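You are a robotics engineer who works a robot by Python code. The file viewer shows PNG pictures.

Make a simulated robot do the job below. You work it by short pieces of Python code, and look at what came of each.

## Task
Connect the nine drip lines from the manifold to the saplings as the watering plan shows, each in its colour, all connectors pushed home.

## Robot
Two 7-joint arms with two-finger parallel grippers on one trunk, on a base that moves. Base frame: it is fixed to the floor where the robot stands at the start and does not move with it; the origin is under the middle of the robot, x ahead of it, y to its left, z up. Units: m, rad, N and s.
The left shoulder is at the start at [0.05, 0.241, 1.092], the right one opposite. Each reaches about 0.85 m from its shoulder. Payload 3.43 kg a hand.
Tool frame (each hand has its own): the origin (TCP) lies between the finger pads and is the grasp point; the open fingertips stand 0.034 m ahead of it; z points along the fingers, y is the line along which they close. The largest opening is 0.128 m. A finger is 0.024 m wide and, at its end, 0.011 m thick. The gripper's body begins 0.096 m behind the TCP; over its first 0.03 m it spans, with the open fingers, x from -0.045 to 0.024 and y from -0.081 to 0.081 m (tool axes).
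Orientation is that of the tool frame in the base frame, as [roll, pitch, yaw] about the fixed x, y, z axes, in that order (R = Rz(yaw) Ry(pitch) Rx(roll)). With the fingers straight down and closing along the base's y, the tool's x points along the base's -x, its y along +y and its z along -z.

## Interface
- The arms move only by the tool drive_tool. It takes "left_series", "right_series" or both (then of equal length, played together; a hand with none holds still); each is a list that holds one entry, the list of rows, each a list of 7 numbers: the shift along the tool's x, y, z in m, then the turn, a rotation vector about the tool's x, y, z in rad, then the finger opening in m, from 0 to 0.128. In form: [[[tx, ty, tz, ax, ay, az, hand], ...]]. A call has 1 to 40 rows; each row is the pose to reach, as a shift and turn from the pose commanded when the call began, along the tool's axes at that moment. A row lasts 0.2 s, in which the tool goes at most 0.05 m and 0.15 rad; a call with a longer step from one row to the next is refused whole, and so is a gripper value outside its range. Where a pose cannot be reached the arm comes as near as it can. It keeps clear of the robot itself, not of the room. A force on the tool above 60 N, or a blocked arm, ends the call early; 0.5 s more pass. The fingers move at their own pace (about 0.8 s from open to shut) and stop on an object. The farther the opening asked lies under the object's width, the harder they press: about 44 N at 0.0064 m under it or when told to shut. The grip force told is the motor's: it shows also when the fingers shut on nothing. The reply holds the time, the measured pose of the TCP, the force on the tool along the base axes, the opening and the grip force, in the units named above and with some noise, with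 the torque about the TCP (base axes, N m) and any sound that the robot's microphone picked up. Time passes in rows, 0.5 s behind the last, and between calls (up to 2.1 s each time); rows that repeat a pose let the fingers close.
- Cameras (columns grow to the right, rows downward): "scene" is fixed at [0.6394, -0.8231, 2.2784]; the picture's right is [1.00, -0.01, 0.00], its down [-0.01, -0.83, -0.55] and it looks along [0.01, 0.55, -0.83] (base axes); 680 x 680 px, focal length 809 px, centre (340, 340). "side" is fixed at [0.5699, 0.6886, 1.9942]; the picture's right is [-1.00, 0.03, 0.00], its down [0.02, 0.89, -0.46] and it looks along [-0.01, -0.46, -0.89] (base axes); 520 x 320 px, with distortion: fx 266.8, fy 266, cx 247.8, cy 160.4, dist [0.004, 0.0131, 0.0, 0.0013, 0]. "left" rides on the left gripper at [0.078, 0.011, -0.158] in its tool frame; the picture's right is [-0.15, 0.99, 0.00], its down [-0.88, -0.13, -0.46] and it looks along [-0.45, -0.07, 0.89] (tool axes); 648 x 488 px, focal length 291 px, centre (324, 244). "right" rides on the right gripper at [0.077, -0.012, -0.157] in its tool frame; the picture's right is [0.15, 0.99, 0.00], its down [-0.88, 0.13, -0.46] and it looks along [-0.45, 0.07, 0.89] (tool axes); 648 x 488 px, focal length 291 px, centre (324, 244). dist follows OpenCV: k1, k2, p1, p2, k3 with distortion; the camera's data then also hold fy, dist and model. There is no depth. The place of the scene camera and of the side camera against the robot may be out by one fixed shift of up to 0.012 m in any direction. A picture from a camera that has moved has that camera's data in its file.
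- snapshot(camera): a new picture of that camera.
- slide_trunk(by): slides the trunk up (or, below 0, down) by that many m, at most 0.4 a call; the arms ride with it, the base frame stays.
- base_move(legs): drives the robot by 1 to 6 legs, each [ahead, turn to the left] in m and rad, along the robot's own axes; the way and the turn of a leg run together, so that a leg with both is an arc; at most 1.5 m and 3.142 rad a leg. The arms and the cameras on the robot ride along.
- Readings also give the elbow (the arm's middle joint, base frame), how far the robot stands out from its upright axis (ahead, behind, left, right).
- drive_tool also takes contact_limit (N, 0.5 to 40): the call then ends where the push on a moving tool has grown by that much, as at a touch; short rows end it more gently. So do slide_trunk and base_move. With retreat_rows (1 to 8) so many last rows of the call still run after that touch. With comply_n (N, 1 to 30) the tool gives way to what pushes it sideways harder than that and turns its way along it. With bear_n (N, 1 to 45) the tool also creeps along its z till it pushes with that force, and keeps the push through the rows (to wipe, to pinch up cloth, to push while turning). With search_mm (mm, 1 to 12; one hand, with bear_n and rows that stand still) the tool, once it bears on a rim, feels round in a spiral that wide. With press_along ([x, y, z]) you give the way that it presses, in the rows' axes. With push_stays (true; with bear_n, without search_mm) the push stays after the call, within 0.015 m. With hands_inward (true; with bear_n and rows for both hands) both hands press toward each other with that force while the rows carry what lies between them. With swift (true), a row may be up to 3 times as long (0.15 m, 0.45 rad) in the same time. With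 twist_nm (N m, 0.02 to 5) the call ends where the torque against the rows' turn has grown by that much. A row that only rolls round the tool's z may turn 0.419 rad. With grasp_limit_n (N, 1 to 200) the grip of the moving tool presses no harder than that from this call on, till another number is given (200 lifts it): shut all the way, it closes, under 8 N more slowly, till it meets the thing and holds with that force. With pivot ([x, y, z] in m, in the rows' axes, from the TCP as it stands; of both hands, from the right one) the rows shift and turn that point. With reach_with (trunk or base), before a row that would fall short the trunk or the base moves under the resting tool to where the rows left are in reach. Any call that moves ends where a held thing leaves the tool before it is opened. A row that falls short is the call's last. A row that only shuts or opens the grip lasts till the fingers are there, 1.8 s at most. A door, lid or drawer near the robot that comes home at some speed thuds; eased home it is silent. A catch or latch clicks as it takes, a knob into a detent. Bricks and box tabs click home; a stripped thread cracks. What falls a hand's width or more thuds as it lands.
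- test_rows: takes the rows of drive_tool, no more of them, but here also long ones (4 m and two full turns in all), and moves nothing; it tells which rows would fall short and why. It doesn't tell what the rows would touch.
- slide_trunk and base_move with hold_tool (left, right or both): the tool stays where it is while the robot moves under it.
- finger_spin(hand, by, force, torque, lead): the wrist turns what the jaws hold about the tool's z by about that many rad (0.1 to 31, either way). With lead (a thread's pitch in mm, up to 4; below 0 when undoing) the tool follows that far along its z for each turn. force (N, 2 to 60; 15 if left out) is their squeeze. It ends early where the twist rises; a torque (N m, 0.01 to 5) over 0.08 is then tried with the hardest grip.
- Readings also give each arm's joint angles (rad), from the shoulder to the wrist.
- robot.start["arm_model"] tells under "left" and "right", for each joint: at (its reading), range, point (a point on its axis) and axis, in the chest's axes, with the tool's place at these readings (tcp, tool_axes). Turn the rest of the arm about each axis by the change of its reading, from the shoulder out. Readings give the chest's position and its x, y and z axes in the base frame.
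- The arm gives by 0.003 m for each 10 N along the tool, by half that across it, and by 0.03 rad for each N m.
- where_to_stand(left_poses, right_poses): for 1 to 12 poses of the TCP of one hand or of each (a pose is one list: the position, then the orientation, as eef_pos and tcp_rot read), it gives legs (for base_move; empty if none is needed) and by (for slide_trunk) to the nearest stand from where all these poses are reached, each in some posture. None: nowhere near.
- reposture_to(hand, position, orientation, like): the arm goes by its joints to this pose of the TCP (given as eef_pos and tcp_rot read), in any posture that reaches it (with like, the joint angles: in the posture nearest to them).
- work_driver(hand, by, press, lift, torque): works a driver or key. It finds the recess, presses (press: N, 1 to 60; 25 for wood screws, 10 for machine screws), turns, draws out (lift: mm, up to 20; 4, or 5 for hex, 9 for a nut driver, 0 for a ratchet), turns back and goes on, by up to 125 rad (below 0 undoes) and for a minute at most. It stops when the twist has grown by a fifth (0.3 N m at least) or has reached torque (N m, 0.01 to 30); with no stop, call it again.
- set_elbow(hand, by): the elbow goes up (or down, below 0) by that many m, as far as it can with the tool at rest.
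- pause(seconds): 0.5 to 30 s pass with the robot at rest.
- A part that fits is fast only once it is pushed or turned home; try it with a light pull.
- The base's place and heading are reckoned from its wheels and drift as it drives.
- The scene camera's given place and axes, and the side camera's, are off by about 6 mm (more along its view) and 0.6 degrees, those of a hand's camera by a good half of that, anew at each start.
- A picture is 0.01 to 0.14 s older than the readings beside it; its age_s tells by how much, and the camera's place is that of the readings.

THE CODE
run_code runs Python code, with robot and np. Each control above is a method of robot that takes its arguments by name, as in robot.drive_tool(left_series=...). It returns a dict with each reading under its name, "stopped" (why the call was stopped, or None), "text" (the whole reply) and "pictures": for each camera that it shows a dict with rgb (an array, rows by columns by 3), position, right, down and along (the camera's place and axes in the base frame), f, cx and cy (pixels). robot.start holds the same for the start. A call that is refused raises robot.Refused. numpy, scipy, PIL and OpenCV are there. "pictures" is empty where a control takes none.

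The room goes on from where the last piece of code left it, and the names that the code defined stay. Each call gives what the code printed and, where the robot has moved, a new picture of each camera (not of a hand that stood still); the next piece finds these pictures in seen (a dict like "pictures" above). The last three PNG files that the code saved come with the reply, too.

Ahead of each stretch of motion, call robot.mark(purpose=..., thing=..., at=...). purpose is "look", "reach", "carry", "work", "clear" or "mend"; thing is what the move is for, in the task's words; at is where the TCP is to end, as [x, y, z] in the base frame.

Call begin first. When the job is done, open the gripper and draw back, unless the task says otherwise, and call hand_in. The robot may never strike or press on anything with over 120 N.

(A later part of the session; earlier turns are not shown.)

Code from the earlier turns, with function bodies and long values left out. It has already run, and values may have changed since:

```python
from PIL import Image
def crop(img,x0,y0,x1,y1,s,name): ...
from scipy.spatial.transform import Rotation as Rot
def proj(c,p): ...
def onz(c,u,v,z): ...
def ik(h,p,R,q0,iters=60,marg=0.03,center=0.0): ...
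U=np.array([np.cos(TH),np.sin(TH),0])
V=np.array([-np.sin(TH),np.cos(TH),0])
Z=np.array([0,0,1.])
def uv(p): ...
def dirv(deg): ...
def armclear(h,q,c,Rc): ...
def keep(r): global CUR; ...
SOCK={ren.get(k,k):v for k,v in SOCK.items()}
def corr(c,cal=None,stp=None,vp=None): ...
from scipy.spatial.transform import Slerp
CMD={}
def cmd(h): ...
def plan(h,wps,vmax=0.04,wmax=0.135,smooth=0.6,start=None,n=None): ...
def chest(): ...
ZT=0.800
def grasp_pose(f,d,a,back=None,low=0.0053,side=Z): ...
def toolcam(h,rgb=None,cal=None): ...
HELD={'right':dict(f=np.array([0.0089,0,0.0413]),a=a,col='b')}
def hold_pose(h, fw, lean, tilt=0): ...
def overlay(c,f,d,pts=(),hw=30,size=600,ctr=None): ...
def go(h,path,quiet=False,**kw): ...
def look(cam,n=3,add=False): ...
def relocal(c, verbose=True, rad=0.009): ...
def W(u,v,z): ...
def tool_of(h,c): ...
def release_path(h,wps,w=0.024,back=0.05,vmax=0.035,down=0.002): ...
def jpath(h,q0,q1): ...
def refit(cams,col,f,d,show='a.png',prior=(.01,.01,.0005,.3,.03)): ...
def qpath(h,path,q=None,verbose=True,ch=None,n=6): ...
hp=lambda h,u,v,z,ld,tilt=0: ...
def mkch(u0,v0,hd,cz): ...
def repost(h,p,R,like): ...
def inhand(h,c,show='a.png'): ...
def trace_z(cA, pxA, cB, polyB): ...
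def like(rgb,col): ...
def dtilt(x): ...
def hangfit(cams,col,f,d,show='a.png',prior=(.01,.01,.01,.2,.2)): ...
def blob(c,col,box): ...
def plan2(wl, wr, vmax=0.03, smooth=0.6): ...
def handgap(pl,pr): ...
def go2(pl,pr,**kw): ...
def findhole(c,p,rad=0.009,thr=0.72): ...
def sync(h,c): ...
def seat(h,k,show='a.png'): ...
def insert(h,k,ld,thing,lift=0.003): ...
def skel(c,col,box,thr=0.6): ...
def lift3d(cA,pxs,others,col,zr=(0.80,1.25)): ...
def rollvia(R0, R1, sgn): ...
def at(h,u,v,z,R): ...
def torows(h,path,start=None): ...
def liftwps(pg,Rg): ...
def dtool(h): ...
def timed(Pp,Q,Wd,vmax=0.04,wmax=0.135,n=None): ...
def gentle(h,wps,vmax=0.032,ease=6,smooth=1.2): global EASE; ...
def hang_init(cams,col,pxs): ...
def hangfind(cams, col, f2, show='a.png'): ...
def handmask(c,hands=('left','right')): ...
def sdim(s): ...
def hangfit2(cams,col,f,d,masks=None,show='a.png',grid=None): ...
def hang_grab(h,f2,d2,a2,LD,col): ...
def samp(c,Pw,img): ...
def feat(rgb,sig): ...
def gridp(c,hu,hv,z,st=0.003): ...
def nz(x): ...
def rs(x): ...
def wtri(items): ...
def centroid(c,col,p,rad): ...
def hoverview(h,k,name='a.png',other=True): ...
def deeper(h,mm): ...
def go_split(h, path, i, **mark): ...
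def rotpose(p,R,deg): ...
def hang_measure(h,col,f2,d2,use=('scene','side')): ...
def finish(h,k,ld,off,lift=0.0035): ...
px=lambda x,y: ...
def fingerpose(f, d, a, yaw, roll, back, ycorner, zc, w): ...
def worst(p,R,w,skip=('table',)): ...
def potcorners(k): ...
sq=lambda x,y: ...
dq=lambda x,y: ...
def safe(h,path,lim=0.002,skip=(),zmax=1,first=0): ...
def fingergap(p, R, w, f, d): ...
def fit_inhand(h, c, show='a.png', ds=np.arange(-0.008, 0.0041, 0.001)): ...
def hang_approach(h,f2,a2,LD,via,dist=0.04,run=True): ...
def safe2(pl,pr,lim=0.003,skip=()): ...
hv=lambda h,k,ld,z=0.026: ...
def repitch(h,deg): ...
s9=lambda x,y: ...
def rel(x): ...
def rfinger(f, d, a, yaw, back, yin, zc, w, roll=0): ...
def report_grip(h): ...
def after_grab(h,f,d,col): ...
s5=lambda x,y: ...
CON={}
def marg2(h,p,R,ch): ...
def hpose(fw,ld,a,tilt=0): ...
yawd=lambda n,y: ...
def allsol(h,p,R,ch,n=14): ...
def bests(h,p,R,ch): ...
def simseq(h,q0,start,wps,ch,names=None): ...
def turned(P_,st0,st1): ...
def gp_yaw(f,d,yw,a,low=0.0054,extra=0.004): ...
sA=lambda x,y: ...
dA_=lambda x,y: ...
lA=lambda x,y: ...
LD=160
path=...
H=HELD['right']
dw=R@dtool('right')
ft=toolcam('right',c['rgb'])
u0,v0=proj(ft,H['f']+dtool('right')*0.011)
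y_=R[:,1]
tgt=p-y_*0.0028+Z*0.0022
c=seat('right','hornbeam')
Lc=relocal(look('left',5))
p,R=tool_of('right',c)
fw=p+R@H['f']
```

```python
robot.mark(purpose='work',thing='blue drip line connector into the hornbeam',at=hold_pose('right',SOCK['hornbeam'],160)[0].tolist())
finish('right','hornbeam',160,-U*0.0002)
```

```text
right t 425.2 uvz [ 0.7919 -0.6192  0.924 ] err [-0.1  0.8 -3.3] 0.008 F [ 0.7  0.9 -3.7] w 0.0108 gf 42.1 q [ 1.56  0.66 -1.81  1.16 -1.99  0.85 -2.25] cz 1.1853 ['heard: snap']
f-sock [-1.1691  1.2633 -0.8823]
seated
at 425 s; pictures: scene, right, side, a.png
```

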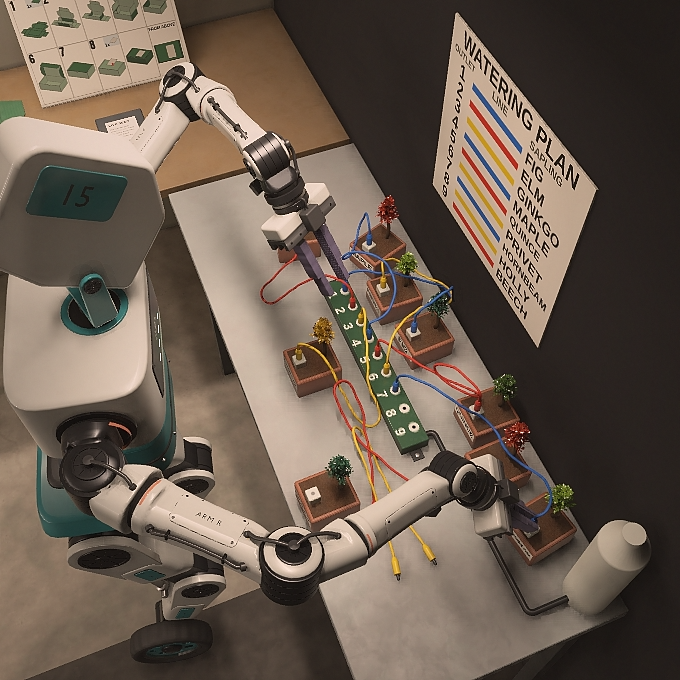

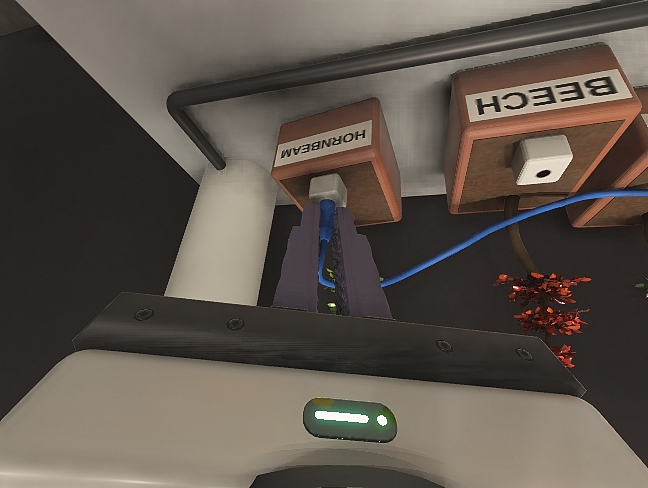

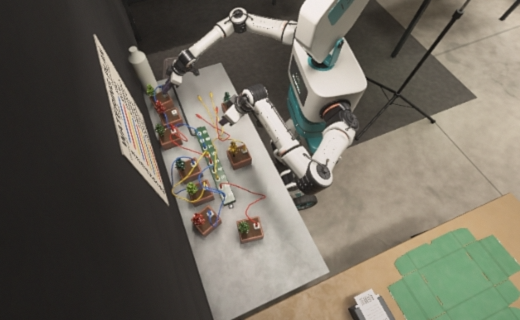

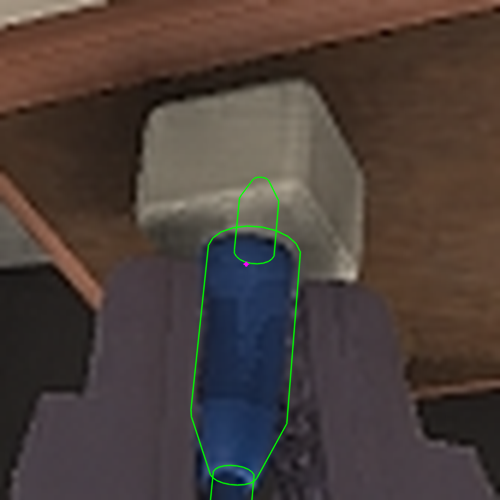

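```python
Lc=relocal(look('left',5));Sc=corr(look('scene',6));z=ZT+0.006
for n,f_,b_ in(('Ya',(410,1043),(397,958)),('Yb',(588,972),(542,895)),('Rp',(572,646),(506,598)),('Rm',(295,765),(293,680))):
    f=onz(Sc,*sA0(*f_),z) if 0 else onz(Sc,315+f_[0]/5-.4,365+f_[1]/5-.4,z);b=onz(Sc,315+b_[0]/5-.4,365+b_[1]/5-.4,z);d=(f-b)/np.linalg.norm(f-b);CON[n]=(f,d);print(n,uv(f).round(3),np.degrees(np.arctan2(d@V,d@U)).round(0),proj(Lc,f).round())
ch=chest()
for a_ in(36,42,48):
    for yw in(0,-12,-22):
        pg,Rg,_,_=gp_yaw(*CON['Ya'],yw,np.radians(a_));print(a_,yw,worst(pg,Rg,0.026)[:16],bests('right',pg,Rg,ch))
for k,lds in(('holly',(235,250,265,280)),('beech',(225,240,255)),('m8',(235,250,265))):
    for ld in lds:
        P_=hpose(SOCK[k],ld,45);print(k,ld,worst(*P_,0.022,('cube_'+k,'manifold','ginkgo_slack'))[:20],bests('right',*P_,ch))
```

```text
relocal left 4 [ 0.  -0.5 -0.1 -0.6 -0.2 -1.5] res 0.09
Ya [ 0.568 -0.596  0.806] -105.0 [220. 210.]
Yb [ 0.64  -0.596  0.806] -84.0 [251. 216.]
Rp [ 0.689 -0.478  0.806] -61.0 [286. 188.]
Rm [ 0.571 -0.483  0.806] -112.0 [229. 176.]
36 0 -0.014 tree_holl d0.49  m0.36 c0.032 [1.5, 0.5, -2.0, 1.4, -1.9, 1.6, 2.6] m0.26 c0.032 [1.7, 0.4, -2.3, 1.4, 1.5, -1.5, -0.5]
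36 -12 0.001 tree_holly d0.52  m0.28 c0.049 [1.5, 0.4, -2.0, 1.3, -1.8, 1.7, 2.7] m0.26 c0.046 [1.4, 0.5, -1.9, 1.3, 1.3, -1.7, -0.4]
36 -22 0.020 tree_holly d0.54  m0.23 c0.063 [1.5, 0.4, -2.0, 1.1, -1.7, 1.7, 2.8] m0.23 c0.060 [1.4, 0.4, -1.9, 1.1, 1.4, -1.8, -0.4]
42 0 -0.024 tree_holl d0.50  m0.31 c0.020 [1.5, 0.4, -2.1, 1.4, -1.9, 1.7, 2.7] m0.25 c0.017 [1.4, 0.4, -2.0, 1.4, 1.2, -1.8, -0.5]
42 -12 0.003 tree_holly d0.53  m0.28 c0.039 [1.5, 0.4, -2.1, 1.2, -1.7, 1.7, 2.7] m0.32 c0.040 [1.5, 0.3, -2.1, 1.2, 1.5, -1.7, -0.4]
42 -22 0.020 tree_holly d0.55  m0.25 c0.054 [1.5, 0.3, -2.1, 1.0, -1.7, 1.8, 2.7] m0.18 c0.049 [1.4, 0.3, -1.9, 1.0, 1.4, -1.8, -0.4]
48 0 -0.023 tree_holl d0.51  m0.29 c0.012 [1.6, 0.3, -2.3, 1.3, -1.8, 1.7, 2.7] m0.20 c0.006 [1.4, 0.4, -2.0, 1.3, 1.2, -1.8, -0.5]
48 -12 0.002 tree_holly d0.54  m0.23 c0.031 [1.5, 0.3, -2.1, 1.1, -1.7, 1.8, 2.7] m0.25 c0.036 [1.6, 0.2, -2.3, 1.1, 1.6, -1.7, -0.4]
48 -22 0.021 tree_holly d0.57  m0.20 c0.039 [1.4, 0.2, -2.1, 0.9, -1.6, 1.8, 2.7] m0.26 c0.043 [1.5, 0.2, -2.3, 0.9, 1.7, -1.7, -0.4]
holly 235 0.018 tree_holly [-0 d0.29  m0.22 c0.114 [0.9, 1.6, -1.3, 2.3, -1.3, 0.6, 2.4] m0.22 c0.114 [0.8, 1.6, -1.3, 2.3, 1.8, -0.6, -0.7]
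holly 250 0.015 tree_holly [-0 d0.33  m0.40 c0.142 [0.0, 1.2, -0.2, 2.1, -1.3, 1.1, 2.2] m0.40 c0.142 [1.1, 1.5, -1.4, 2.1, 2.1, -0.8, -1.1]
holly 265 0.011 tree_holly [-0 d0.38  m0.58 c0.165 [1.1, 1.3, -1.4, 1.9, -1.0, 1.1, 1.8] m0.58 c0.165 [1.0, 1.3, -1.3, 1.9, 2.1, -1.1, -1.3]
holly 280 0.006 tree_holly [-0 d0.42  m0.76 c0.153 [1.4, 1.2, -1.7, 1.8, -0.9, 1.2, 1.5] m0.65 c0.153 [1.0, 1.2, -1.2, 1.8, 2.1, -1.4, -1.5]
beech 225 0.025 pot_beech [ 0. d0.56  m0.78 c0.152 [1.2, 0.7, -1.2, 1.0, -1.3, 1.0, 2.2] m0.91 c0.152 [1.3, 0.7, -1.3, 1.0, 2.0, -0.9, -0.9]
beech 240 0.018 plug_hornbeam  d0.61  m0.35 c0.110 [1.3, 0.4, -0.8, 0.4, -1.5, 1.4, 1.7] m0.35 c0.109 [1.3, 0.1, 1.1, 0.4, -0.2, -1.6, -1.7]
beech 255 -0.001 tree_hornbeam d0.66  none none
m8 235 0.024 tree_holly [ 0 d0.48  m0.36 c0.033 [1.2, 0.6, -1.6, 1.5, -1.5, 0.6, 2.6] m0.75 c0.033 [1.4, 0.6, -1.8, 1.5, 1.9, -0.5, -0.5]
m8 250 0.031 tree_holly [ 0 d0.52  m0.60 c0.069 [1.5, 0.5, -2.0, 1.2, -0.6, 0.7, 1.9] m0.69 c0.064 [1.3, 0.5, -1.7, 1.2, 2.2, -0.8, -1.1]
m8 265 0.033 table [ 0.009  d0.57  m0.50 c0.088 [1.5, 0.3, -2.1, 0.9, -0.4, 1.0, 1.5] m0.32 c0.083 [1.4, 0.4, -1.9, 0.9, 2.5, -1.1, -1.6]
at 425 s; pictures: none, as the robot has not moved
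```

```python
aY=np.radians(48);pg,Rg,fg,dd=gp_yaw(*CON['Ya'],-22,aY)
p,R=cmd('right');ret=(p-R[:,2]*0.07+Z*0.08-U*0.04,R)
q0=qpath('right',plan('right',[(*ret,0.03)]),verbose=False)[-1,:7];print('ret',uv(ret[0]),q0.round(2))
c_,Rc=chest();hov=(pg+Z*0.17,Rg)
for seed in([1.6,0.4,-2.0,1.2,-1.6,1.8,2.7],[1.6,0.4,-2.0,1.2,1.5,-1.8,-0.45]):
    q1,e=ik('right',Rc.T@(hov[0]-c_),Rc.T@hov[1],np.array(seed),center=0.02,iters=60);print(q1.round(2),e);print(jpath('right',q0,q1).round(2)[::2])
    LP=285 if seed[5]>0 else 250
    simseq('right',q1,hov,[(pg,Rg),[(pg+Z*0.08,Rg),hpose(W(0.61,-0.47,1.05),245,48),hpose(W(0.61,-0.25,1.12),LP-10,48)],hpose(W(0.60,-0.14,1.28),LP,48,-8),hpose(W(0.60,-0.26,1.43),LP,48,-15),hpose(W(0.50,-0.48,1.12),255,48),hpose(SOCK['holly'],250,48)],ch,['pick','peel','peel2','high','wait','holly'])
```

```text
ret [ 0.7114 -0.6052  1.0624] [ 1.81  0.92 -1.71  1.62 -1.95  1.19 -2.2 ]
[ 1.85  0.28 -2.21  1.12 -1.42  1.97  2.68] 7.662744080556486e-06
[[ 0.71 -0.61  1.06  0.12  0.24]
 [ 0.69 -0.6   1.02  0.1   0.22]
 [ 0.67 -0.59  0.99  0.11  0.21]
 [ 0.65 -0.59  0.98  0.1   0.19]
 [ 0.62 -0.58  0.98  0.11  0.18]
 [ 0.6  -0.57  0.98  0.1   0.17]
 [ 0.59 -0.56  1.    0.08  0.17]]
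   pick [ 1.45  0.19 -2.15  0.85 -1.62  1.8   2.7 ] err 0.000 clr 0.039 marg 0.06 j6
   peel [ 1.85  0.54 -1.53  1.39 -0.77  1.37  2.17] err 0.000 clr 0.052 marg 0.13 j6
   peel2 [ 2.05  0.11 -1.47  0.81 -0.49  1.62  2.11] err 0.000 clr 0.135 marg 0.39 j6
   high [ 2.28  0.13 -1.82  0.34 -0.    1.98  2.02] err 0.035 clr 0.104 marg 0.03 j6
   wait [ 2.11  1.33 -1.74  1.79 -0.75  1.48  2.19] err 0.025 clr 0.120 marg 0.03 j6
   holly [ 1.44  1.46 -1.77  2.14 -1.12  0.81  2.1 ] err 0.000 clr 0.139 marg 0.38 j4
[ 1.84  0.28 -2.2   1.12  1.72 -1.98 -0.46] 7.035453447707158e-06
[[ 0.71 -0.61  1.06  0.12  0.24]
 [ 0.75 -0.44  1.08  0.08  0.22]
 [ 0.82 -0.38  1.16  0.07  0.21]
 [ 0.88 -0.46  1.19  0.01  0.19]
 [ 0.87 -0.57  1.11  0.02  0.18]
 [ 0.75 -0.61  1.02  0.06  0.17]
 [ 0.59 -0.56  1.    0.08  0.17]]
   pick [ 1.43  0.2  -2.09  0.85  1.47 -1.82 -0.45] err 0.000 clr 0.038 marg 0.05 j6
   peel [ 1.74  0.71 -1.3   1.88  1.83 -1.15 -0.02] err 0.000 clr 0.049 marg 0.10 j6
   peel2 [ 1.89  0.35 -1.07  1.52  1.96 -1.3  -0.06] err 0.000 clr 0.161 marg 0.65 j4
   high [ 2.06  0.4  -0.85  1.06  2.08 -1.64 -0.29] err 0.000 clr 0.163 marg 0.37 j6
   wait [ 1.37  1.28 -0.85  1.79  2.23 -1.63 -0.81] err 0.000 clr 0.184 marg 0.35 j6
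   holly [ 0.83  1.45 -1.12  2.14  1.95 -0.88 -1.  ] err 0.000 clr 0.139 marg 0.38 j4
at 425 s; pictures: none, as the robot has not moved
```

```python
q1=np.array([1.85,0.28,-2.21,1.12,-1.42,1.97,2.68])
for LP,hi in((270,(0.53,-0.25,1.42,-22)),(255,(0.53,-0.25,1.42,-22)),(262,(0.54,-0.27,1.40,-25))):
    print(LP,hi)
    simseq('right',q1,hov,[(pg,Rg),[(pg+Z*0.08,Rg),hpose(W(0.61,-0.47,1.05),245,48),hpose(W(0.60,-0.22,1.12),LP,48)],hpose(W(0.55,-0.18,1.28),LP,48,-12),hpose(W(*hi[:3]),LP,48,hi[3]),hpose(W(0.52,-0.50,1.12),250,48),hpose(SOCK['holly'],245,48)],ch,['pick','peel','peel2','high','wait','holly'])
ql=CUR['left_joint angles']
for LD in(120,140,160):
    P_=hpose(W(0.53,-0.21,0.95),LD,60);print(LD,worst(*P_,0.04));simseq('left',ql,cmd('left'),[hpose(W(0.56,0.08,1.12),120,60),P_,[hpose(W(0.68,-0.3,1.0),175,60),hpose(SOCK['m8'],180,60)]],ch,['park','hang','m8'])
for ld in(160,170,180,190):print(ld,worst(*hpose(SOCK['m8'],ld,60),0.022,('manifold',)))
```

```text
270 (0.53, -0.25, 1.42, -22)
   pick [ 1.45  0.19 -2.15  0.85 -1.62  1.8   2.7 ] err 0.000 clr 0.039 marg 0.06 j6
   peel [ 1.88  0.55 -1.56  1.52 -0.8   1.23  2.33] err 0.000 clr 0.052 marg 0.13 j6
   peel2 [ 2.11  0.55 -1.49  1.49 -0.51  1.21  2.43] err 0.000 clr 0.177 marg 0.57 j7
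   high [ 2.26  0.61 -1.46  1.19 -0.28  1.46  2.4 ] err 0.000 clr 0.178 marg 0.55 j6
   wait [ 2.02  1.33 -1.63  1.73 -0.8   1.48  2.23] err 0.000 clr 0.184 marg 0.53 j6
   holly [ 1.39  1.49 -1.74  2.19 -1.2   0.75  2.22] err 0.000 clr 0.130 marg 0.32 j4
255 (0.53, -0.25, 1.42, -22)
   pick [ 1.45  0.19 -2.15  0.85 -1.62  1.8   2.7 ] err 0.000 clr 0.039 marg 0.06 j6
   peel [ 1.98  0.64 -1.64  1.74 -0.91  1.01  2.68] err 0.000 clr 0.052 marg 0.13 j6
   peel2 [ 2.29  0.65 -1.64  1.72 -0.57  0.96  2.71] err 0.000 clr 0.142 marg 0.28 j7
   high [ 2.43  0.75 -1.59  1.45 -0.35  1.2   2.61] err 0.000 clr 0.143 marg 0.32 j7
   wait [ 2.04  1.33 -1.65  1.73 -0.8   1.48  2.23] err 0.000 clr 0.160 marg 0.40 j7
   holly [ 1.4   1.49 -1.74  2.19 -1.2   0.75  2.22] err 0.000 clr 0.130 marg 0.32 j4
262 (0.54, -0.27, 1.4, -25)
   pick [ 1.45  0.19 -2.15  0.85 -1.62  1.8   2.7 ] err 0.000 clr 0.039 marg 0.06 j6
   peel [ 1.93  0.6  -1.59  1.64 -0.85  1.11  2.51] err 0.000 clr 0.052 marg 0.13 j6
   peel2 [ 2.19  0.62 -1.56  1.62 -0.55  1.08  2.58] err 0.000 clr 0.158 marg 0.42 j7
   high [ 2.26  0.77 -1.51  1.4  -0.32  1.28  2.44] err 0.000 clr 0.160 marg 0.45 j7
   wait [ 2.02  1.33 -1.63  1.73 -0.8   1.48  2.23] err 0.000 clr 0.179 marg 0.53 j6
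   holly [ 1.39  1.49 -1.74  2.19 -1.2   0.75  2.22] err 0.000 clr 0.130 marg 0.32 j4
120 0.041 ginkgo_slack [0.009 0.028 0.031]
   park [ 1.97  1.62 -1.28  2.12  2.08 -1.64 -0.19] err 0.000 clr 0.125 marg 0.35 j4
   hang [ 1.58  0.73 -1.55  2.38  1.21 -1.23  0.87] err 0.000 clr 0.071 marg 0.05 j4
   m8 [ 1.44  0.03 -1.77  1.35  0.95 -1.36  1.65] err 0.000 clr 0.059 marg 0.16 j4
140 0.040 plug_ginkgo [0.009 0.028 0.031]
   park [ 1.97  1.62 -1.28  2.12  2.08 -1.64 -0.19] err 0.000 clr 0.125 marg 0.35 j4
   hang [ 1.71  0.56 -1.65  2.41  1.12 -1.38  1.42] err 0.010 clr 0.040 marg 0.03 j4
   m8 [ 1.46  0.03 -1.79  1.35  0.97 -1.35  1.66] err 0.000 clr 0.051 marg 0.17 j4
160 0.042 plug_ginkgo [0.009 0.028 0.031]
   park [ 1.97  1.62 -1.28  2.12  2.08 -1.64 -0.19] err 0.000 clr 0.125 marg 0.35 j4
   hang [ 1.84  0.35 -1.75  2.35  1.19 -1.48  1.9 ] err 0.017 clr 0.020 marg 0.03 j4
   m8 [ 1.49  0.02 -1.82  1.35  1.   -1.33  1.68] err 0.000 clr 0.035 marg 0.23 j4
160 0.011 plug_m7 [-0.009  0.022 -0.014]
170 0.014 plug_m7 [-0.009  0.021  0.001]
180 0.016 plug_m7 [-0.009  0.02   0.016]
190 0.016 plug_m7 [-0.009  0.019  0.031]
at 425 s; pictures: none, as the robot has not moved
```

```python
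THING='yellow drip line for outlet 8 and holly'
aY=np.radians(47);pg,Rg,fg,dd=gp_yaw(*CON['Ya'],-21,aY)
p,R=cmd('right')
path=release_path('right',[(*ret,0.028)],w=0.024,back=0.04,down=0.0035)
robot.mark(purpose='clear',thing='blue drip line at the hornbeam',at=path[-1][0].tolist())
if safe('right',path,skip=('plug_hornbeam','cube_hornbeam')):
    go('right',path)
    c_,Rc=chest();hov=(pg+Z*0.11,Rg)
    q1,e=ik('right',Rc.T@(hov[0]-c_),Rc.T@hov[1],np.array([1.7,0.3,-2.2,1.1,-1.5,1.85,2.7]),center=0.0,iters=60);print(q1.round(2),e)
    J=jpath('right',np.array(CUR['right_joint angles']),q1);print(J.round(2)[::2])
    if J[:,3].min()>0.04 and J[:,4].min()>0.05:
        robot.mark(purpose='reach',thing=THING,at=pg.tolist())
        repost('right',*hov,q1)
```

```text
9 rows; least clearance 0.027 tree_hornbeam at row 0
right t 427.5 uvz [ 0.7128 -0.6057  1.0598] err [ 1.4 -0.5 -2.6] 0.008 F [-1.   0.1  0.6] w 0.0275 gf 0.1 q [ 1.83  0.92 -1.74  1.61 -1.93  1.18 -2.2 ] cz 1.1854 []
[ 1.73  0.28 -2.19  1.11 -1.48  1.89  2.72] 3.5657742831511893e-06
[[ 0.71 -0.61  1.06  0.12  0.24]
 [ 0.7  -0.6   1.01  0.09  0.22]
 [ 0.67 -0.59  0.98  0.1   0.19]
 [ 0.65 -0.59  0.95  0.08  0.17]
 [ 0.63 -0.58  0.94  0.09  0.15]
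 [ 0.6  -0.57  0.94  0.08  0.14]
 [ 0.58 -0.56  0.94  0.03  0.12]]
at 427 s; pictures: scene, right, side
```

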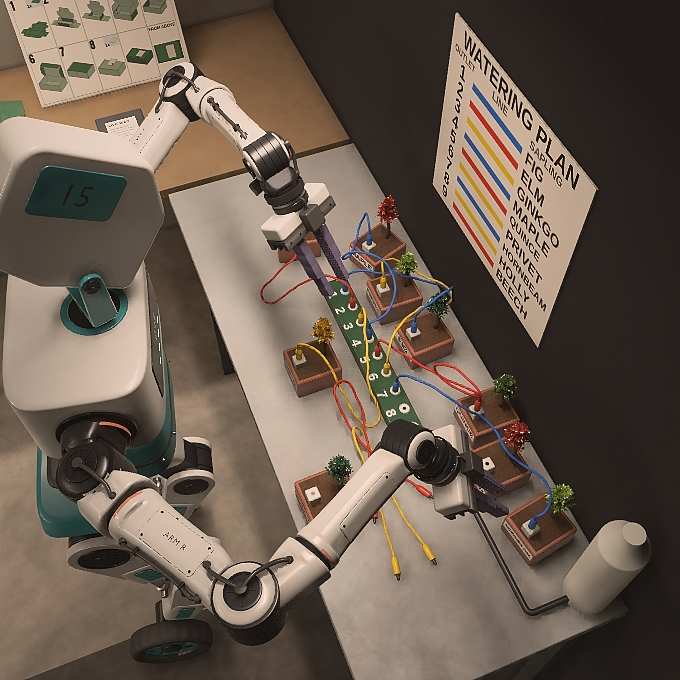

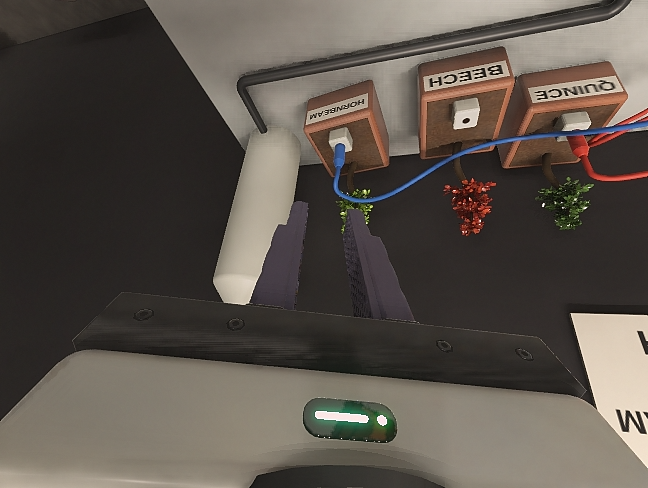

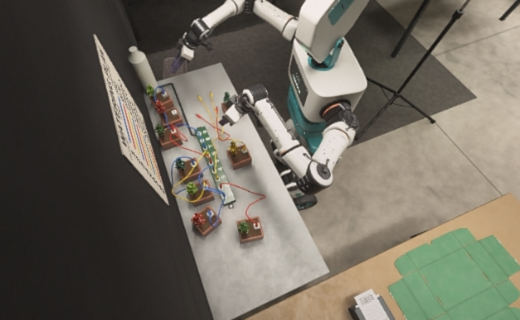

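```python
hov=(pg+Z*0.145+U*0.02,Rg)
q1,e=ik('right',Rc.T@(hov[0]-c_),Rc.T@hov[1],np.array([1.7,0.3,-2.2,1.1,-1.5,1.85,2.7]),center=0.0,iters=60);print(q1.round(2),e)
J=jpath('right',np.array(CUR['right_joint angles']),q1);print(J.round(2)[::2])
if J[:,3].min()>0.05 and J[:,4].min()>0.05:
    robot.mark(purpose='reach',thing=THING,at=pg.tolist())
    repost('right',*hov,q1)
```

```text
[ 1.76  0.23 -2.18  0.99 -1.48  1.94  2.62] 8.267183766580344e-05
[[ 0.71 -0.61  1.06  0.12  0.24]
 [ 0.7  -0.6   1.02  0.09  0.22]
 [ 0.68 -0.6   0.99  0.1   0.21]
 [ 0.66 -0.59  0.97  0.1   0.19]
 [ 0.64 -0.59  0.96  0.12  0.17]
 [ 0.62 -0.58  0.97  0.1   0.16]
 [ 0.6  -0.56  0.98  0.07  0.15]]
right t 433.4 uvz [ 0.6039 -0.5649  0.9775] err [-0.8 -1.4 -0.1] q [ 1.77  0.22 -2.2   0.99 -1.46  1.93  2.61] cz 1.1857 []
at 433 s; pictures: scene, right, side
```

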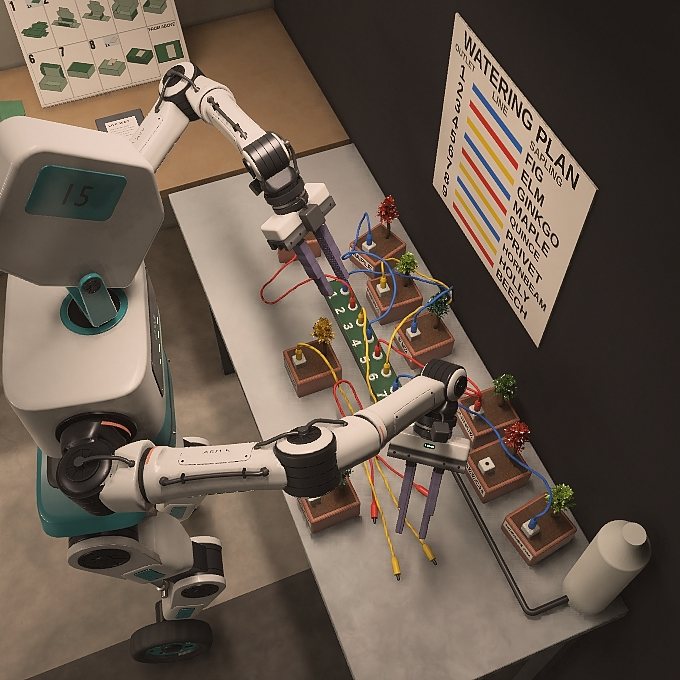

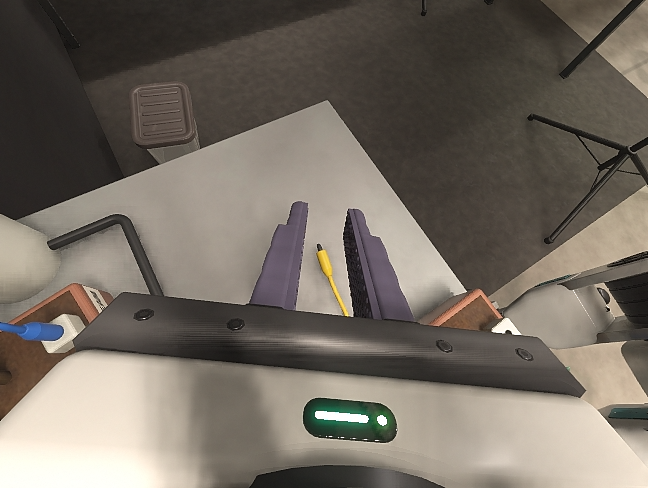

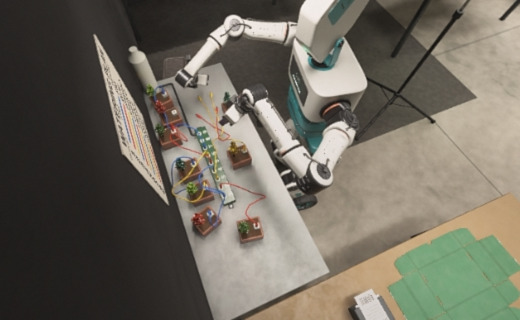

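```python
Rr=relocal(look('right',4));Sc=corr(look('scene',4));CMD['right']=tool_of('right',Rr)
fA,dA=refit([Rr,Sc],'y',*CON['Ya'],show='b.png')
pg,Rg,fg,dd=gp_yaw(fA,dA,-20,aY,extra=0.003)
wr=[(pg+Z*0.08+U*0.008,Rg,0.027),(pg+Z*0.028,Rg,0.027)]
wl=[(*hp('left',0.62,-0.05,1.14,119)[:2],0.035),(*hp('left',0.62,0.07,1.14,116)[:2],0.035)]
pl,pr=plan2(wl,wr,vmax=0.03)
if safe2(pl,pr,0.008):
    go2(pl,pr);c_,Rc=chest();print('armclear',armclear('right',np.array(CUR['right_joint angles']),c_,Rc))
    Rr=relocal(look('right',4));CMD['right']=tool_of('right',Rr);fA,dA=refit([Rr],'y',fA,dA,show='a.png')
```

```text
f [ 0.5689 -0.5986  0.8061] yaw,pitch [-102.1   -0.1] err 0.045
left 10 rows; least 0.120 tree_ginkgo at 0; last 0.204 tree_elm
[[ 0.    2.03  0.85 -1.51  1.99  1.83 -1.32  0.38  0.    0.15]
 [ 2.    2.01  1.01 -1.44  2.01  1.89 -1.4   0.23  0.    0.15]
 [ 4.    1.99  1.16 -1.39  2.    1.95 -1.47  0.07  0.    0.16]
 [ 6.    1.97  1.3  -1.35  1.96  2.   -1.55 -0.11  0.    0.18]
 [ 9.    1.94  1.41 -1.32  1.88  2.03 -1.64 -0.31  0.    0.21]] maxerr 0.0 minclear 0.15
right 10 rows; least 0.013 tree_holly at 9; last 0.013 tree_holly
[[ 0.    1.76  0.23 -2.2   1.   -1.47  1.92  2.62  0.    0.15]
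 [ 2.    1.71  0.25 -2.19  1.06 -1.51  1.88  2.66  0.    0.13]
 [ 4.    1.66  0.27 -2.18  1.09 -1.56  1.84  2.68  0.    0.1 ]
 [ 6.    1.6   0.27 -2.16  1.08 -1.61  1.82  2.7   0.    0.08]
 [ 9.    1.53  0.28 -2.12  1.06 -1.66  1.81  2.71  0.    0.06]] maxerr 0.0 minclear 0.059
hand gap 0.22 tcp dist [0.46 0.53 0.6  0.66 0.71]
connector distance [0.48 0.54 0.61 0.67 0.73]
left t 435.7 uvz [0.6124 0.084  1.1747] err [-0.5 -0.5 -2.3] F [0.3 0.7 0. ] w 0.0343 q [ 1.98  1.43 -1.36  1.89  2.04 -1.62 -0.32]
right t 435.7 uvz [ 0.5836 -0.564   0.8612] err [0.8 2.  0.5] F [ 0.1 -0.1  0.2] w 0.0275 q [ 1.58  0.23 -2.24  1.05 -1.55  1.75  2.71]
[]
armclear 0.062480458272905035
relocal right 1 [ 0.1  0.9 -0.   0.8 -0.2 -1. ] res 0.03
f [ 0.5684 -0.5985  0.8063] yaw,pitch [-102.1   -0.3] err 0.035
at 436 s; pictures: scene, right, left, side, b.png, a.png
```

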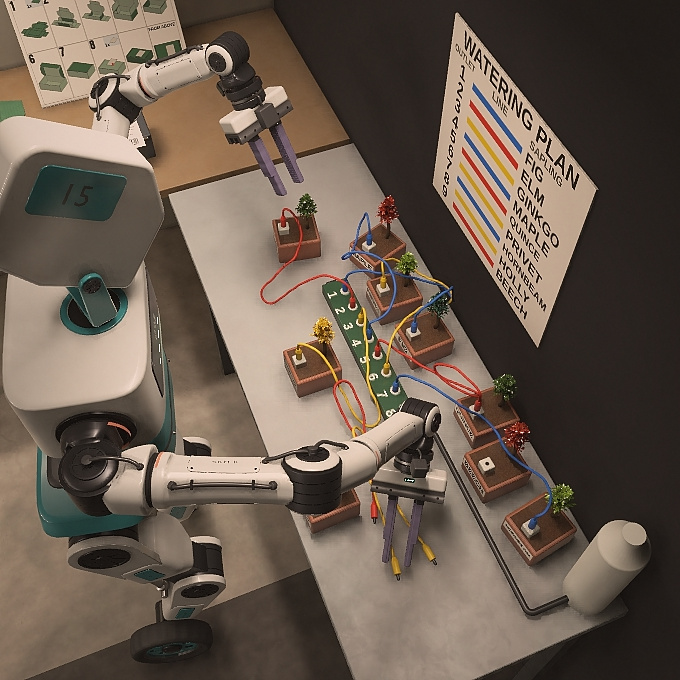

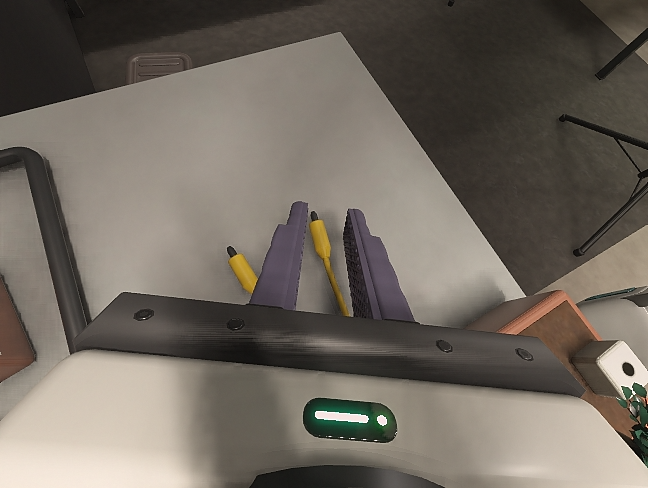

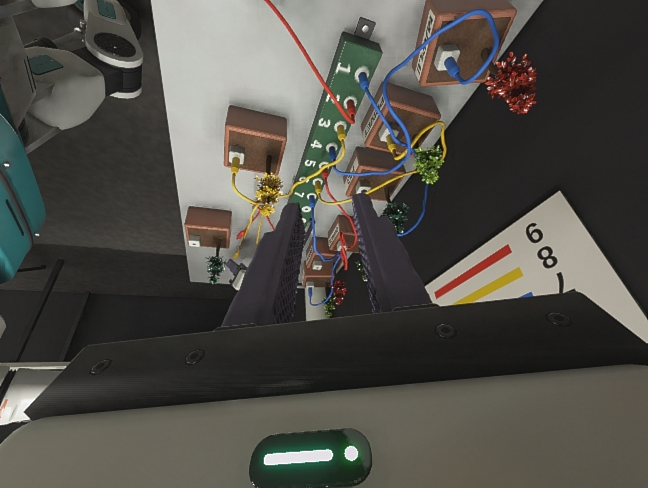

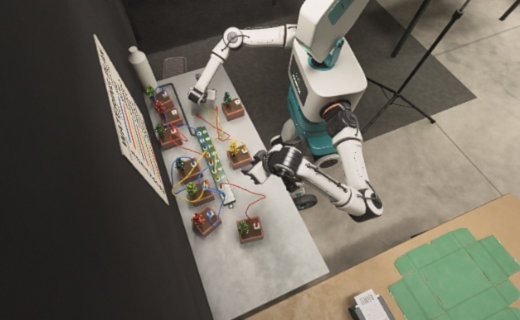

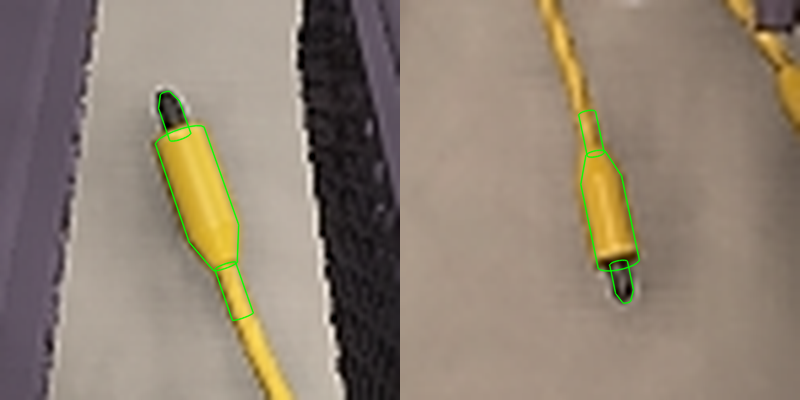

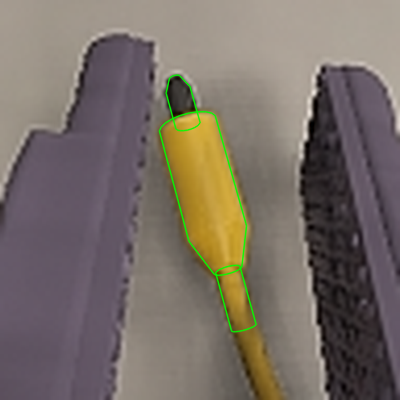

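```python
pg,Rg,fg,dd=gp_yaw(fA,dA,-20,aY,low=0.0056,extra=0.003)
path=plan('right',[(pg,Rg,0.026)],vmax=0.012)+[(pg,Rg,0.026),(pg,Rg,0),(pg,Rg,0)]
if safe('right',path,0.006,skip=('table',)):
    go('right',path);c=after_grab('right',fg,dd,'y')
```

```text
7 rows; least clearance 0.012 tree_holly at row 3
right t 437.6 uvz [ 0.583  -0.5663  0.8334] err [ 0.8 -0.4  0.5] 0.009 F [-0.6  0.2  0.6] w 0.0115 gf 43.7 q [ 1.52  0.22 -2.25  1.   -1.58  1.7   2.7 ] cz 1.1857 []
in hand [ 4.   2.3 42.1]
axial shift [1.2 1.2] err 0.039
front corner behind face 1.7 off axis 11.3
low corner behind face 18.0 off axis -6.3
at 438 s; pictures: scene, right, side, a.png
```

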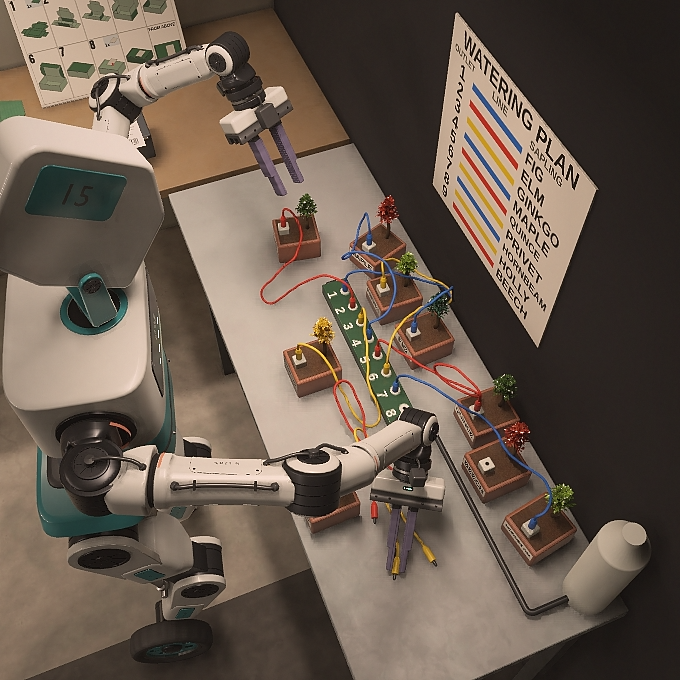

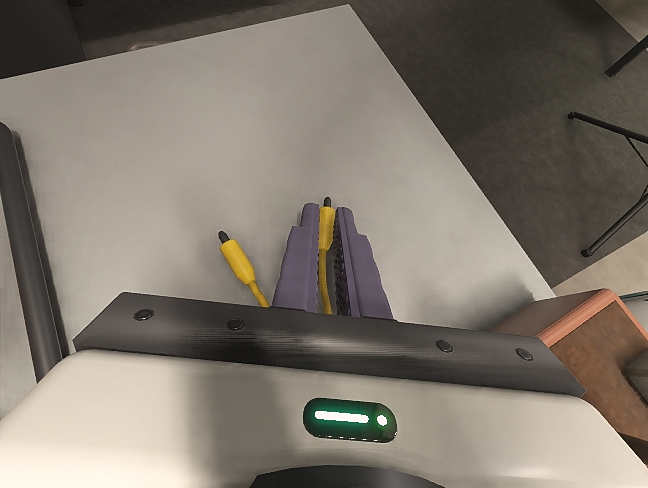

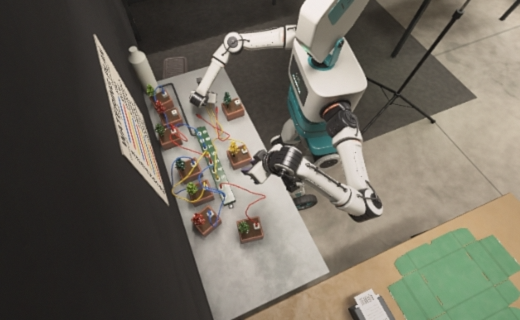

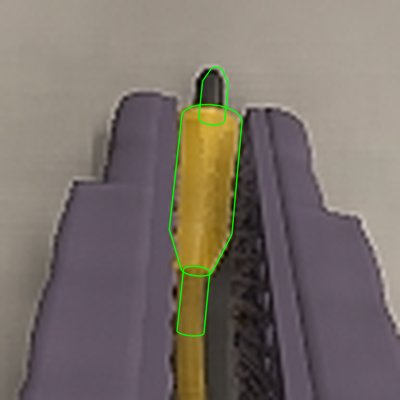

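```python
HELD['right']['f'][1]=0.0005
p,R=cmd('right');R3=hp('right',0,0,0,250,0)[1];sl=Slerp([0,1],Rot.from_matrix([R,R3]))
wps=[(p+Z*0.08+U*0.02,sl(0.15).as_matrix(),0),at('right',0.62,-0.48,1.04,sl(0.85).as_matrix()),hp('right',0.61,-0.21,1.10,270,0),hp('right',0.59,-0.12,1.20,274,-8),hp('right',0.57,-0.16,1.33,272,-16),hp('right',0.57,-0.31,1.42,265,-22)]
path=gentle('right',wps,vmax=0.031)
qpath('right',path,n=8);handgap(path,[(*cmd('left'),0)]*len(path))
robot.mark(purpose='carry',thing=THING+': draw it out from the red one and lift it',at=path[-1][0].tolist())
if len(path)<=40 and safe('right',path,0.006,skip=('table',)): go('right',path)
else: print(len(path))
```

```text
[[ 0.    1.51  0.24 -2.2   1.   -1.62  1.73  2.7   0.    0.04]
 [ 5.    1.69  0.5  -1.97  1.27 -1.58  1.72  2.62  0.    0.14]
 [10.    1.82  0.83 -1.72  1.46 -1.27  1.53  2.43  0.    0.25]
 [15.    1.81  0.84 -1.57  1.55 -0.97  1.34  2.34  0.    0.24]
 [21.    1.85  0.51 -1.54  1.49 -0.8   1.2   2.34  0.    0.2 ]
 [26.    2.01  0.4  -1.47  1.35 -0.56  1.22  2.36  0.    0.18]
 [31.    2.17  0.55 -1.46  1.19 -0.38  1.4   2.36  0.    0.19]
 [37.    2.24  0.62 -1.49  1.01 -0.32  1.57  2.34  0.    0.2 ]] maxerr 0.0 minclear 0.044
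hand gap 0.202 tcp dist [0.74 0.73 0.71 0.68 0.65 0.62 0.58 0.52 0.46 0.4  0.34 0.29 0.27 0.28 0.33 0.39 0.45 0.49 0.51]
38 rows; least clearance 0.014 tree_holly at row 0
right t 445.7 uvz [ 0.5657 -0.3457  1.4438] err [-1.6  1.   1.1] 0.009 F [ 0.   0.4 -0.3] w 0.0115 gf 43.9 q [ 2.12  0.6  -1.22  1.02 -0.51  1.6   2.44] cz 1.1855 []
at 446 s; pictures: scene, right, side
```

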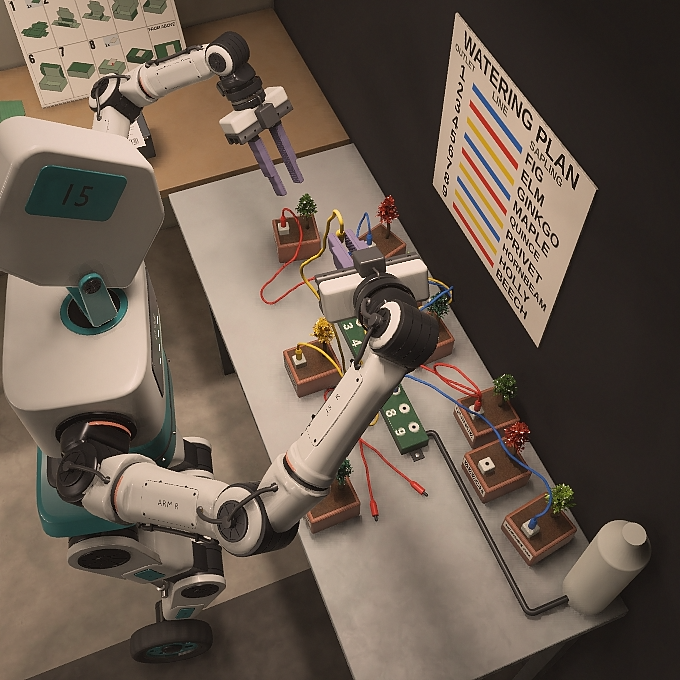

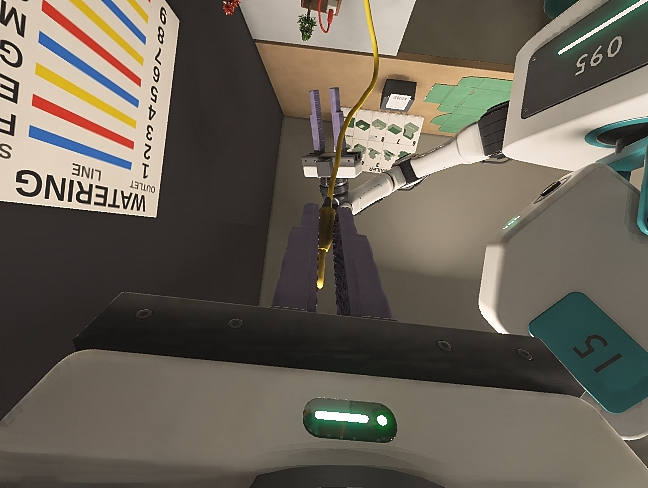

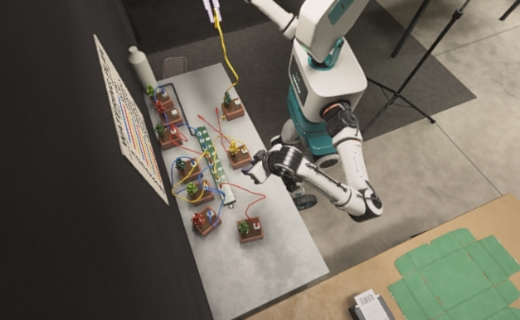

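```python
Sd=corr(look('side',5));Lc=relocal(look('left',5));Sc=corr(look('scene',3))
crop(Sd['rgb'],190,60,270,170,9,'a.png');crop(Lc['rgb'],180,140,330,330,5,'b.png')
```

```text
relocal left 3 [-0.1 -0.4  0.2 -1.8  0.4 -0.2] res 0.15
at 446 s; pictures: a.png, b.png
```

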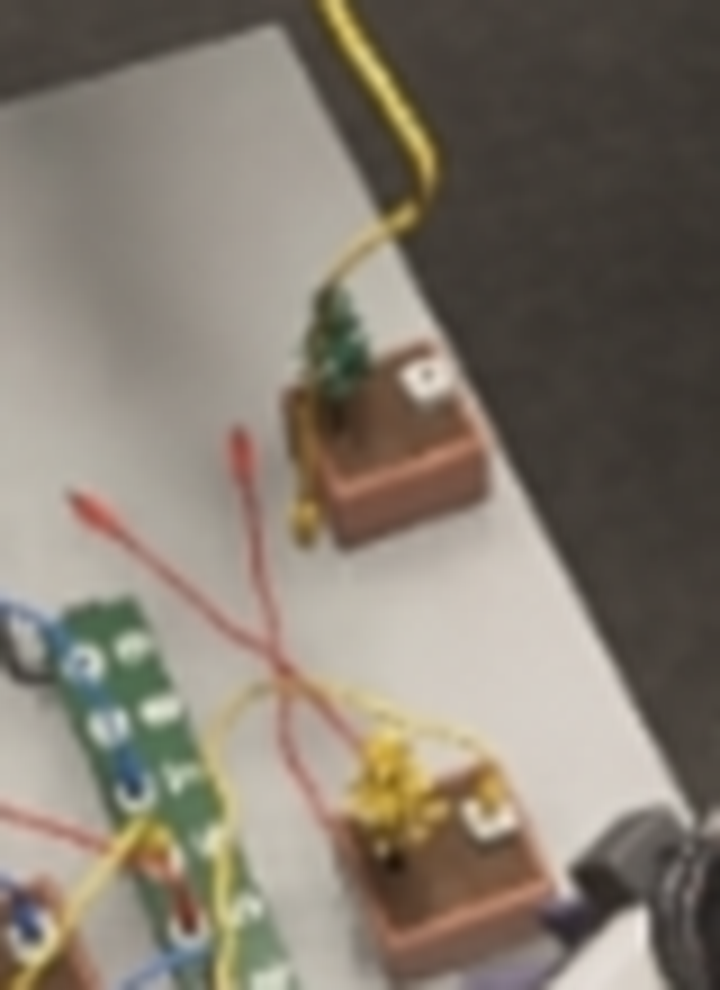

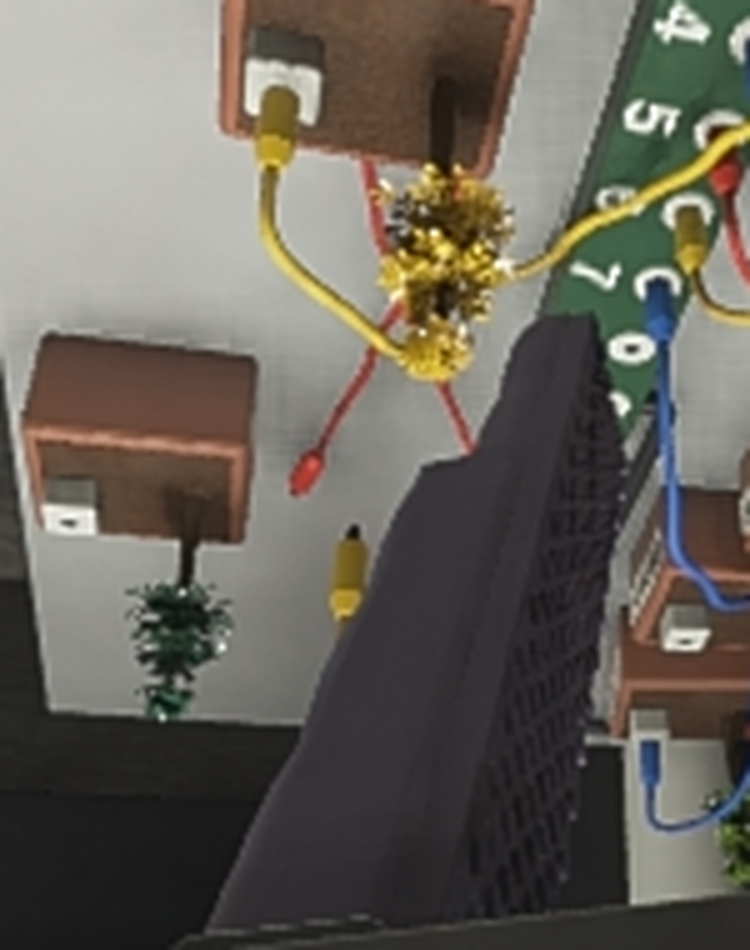

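```python
m,e=wtri([(Lc,(180+348/5-.4,140+578/5-.4),.0008),(Sd,(190+305/9-.44,60+522/9-.44),.002)]);print(uv(m),e)
f2=m-Z*0.0155;a2=np.radians(60)
for LD in(100,115,130,145,160):
    pg2,Rg2=grasp_pose(f2,-Z,a2,low=0.009,side=dirv(LD));up2=dirv(LD);o=qpath('left',plan('left',[(pg2+up2*0.04,Rg2,0.04),(pg2,Rg2,0.04)]),verbose=False);print(LD,worst(pg2,Rg2,0.04,()),worst(pg2+up2*0.04,Rg2,0.04,())[:18],o[-1].round(2),o[:,3].max().round(2))
```

```text
[ 0.5917 -0.2819  0.9794] [array([-0.1,  0. ]), array([-0.1,  0.1])]
100 0.077 tree_ginkgo [ 0.009  0.033 -0.045] 0.043 tree_ginkgo  [ 1.57  0.55 -1.5   1.91  1.5  -1.12  0.18  0.    0.15] 2.13
115 0.073 tree_ginkgo [ 0.009  0.032 -0.03 ] 0.043 tree_ginkgo  [ 1.61  0.52 -1.54  2.    1.33 -1.16  0.6   0.    0.15] 2.22
130 0.072 tree_ginkgo [ 0.02   0.076 -0.103] 0.053 tree_ginkgo  [ 1.66  0.44 -1.59  2.04  1.22 -1.25  1.    0.    0.13] 2.29
145 0.076 tree_ginkgo [ 0.009  0.031 -0.014] 0.067 tree_ginkgo  [ 1.72  0.34 -1.64  2.04  1.18 -1.35  1.35  0.    0.11] 2.34
160 0.081 tree_ginkgo [0.009 0.03  0.001] 0.081 tree_ginkgo  [ 1.79  0.21 -1.7   1.98  1.21 -1.44  1.66  0.    0.1 ] 2.36
at 446 s; pictures: none, as the robot has not moved
```

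```python
LD=135
hang_approach('left',f2,a2,LD,via=Z*0.08+U*0.03)
```

```text
[[ 0.    1.97  1.4  -1.35  1.92  2.02 -1.6  -0.25  0.    0.2 ]
 [ 4.    1.9   1.17 -1.38  2.18  1.83 -1.39  0.28  0.    0.13]
 [ 8.    1.87  0.73 -1.47  2.21  1.54 -1.31  0.84  0.    0.11]
 [12.    1.74  0.48 -1.63  2.2   1.22 -1.28  1.21  0.    0.09]] maxerr 0.0 minclear 0.091
hand gap 0.205 tcp dist [0.5  0.46 0.42 0.4  0.39 0.41 0.45]
13 rows; least clearance 0.058 tree_ginkgo at row 10
left t 449.8 uvz [ 0.5494 -0.242   1.0054] err [-1.1 -1.4 -2.9] 0.011 F [-0.4 -0.6  0.4] w 0.0455 gf 0.0 q [ 1.83  0.47 -1.74  2.21  1.22 -1.19  1.26] cz 1.1865 []
at 450 s; pictures: scene, left, side
```

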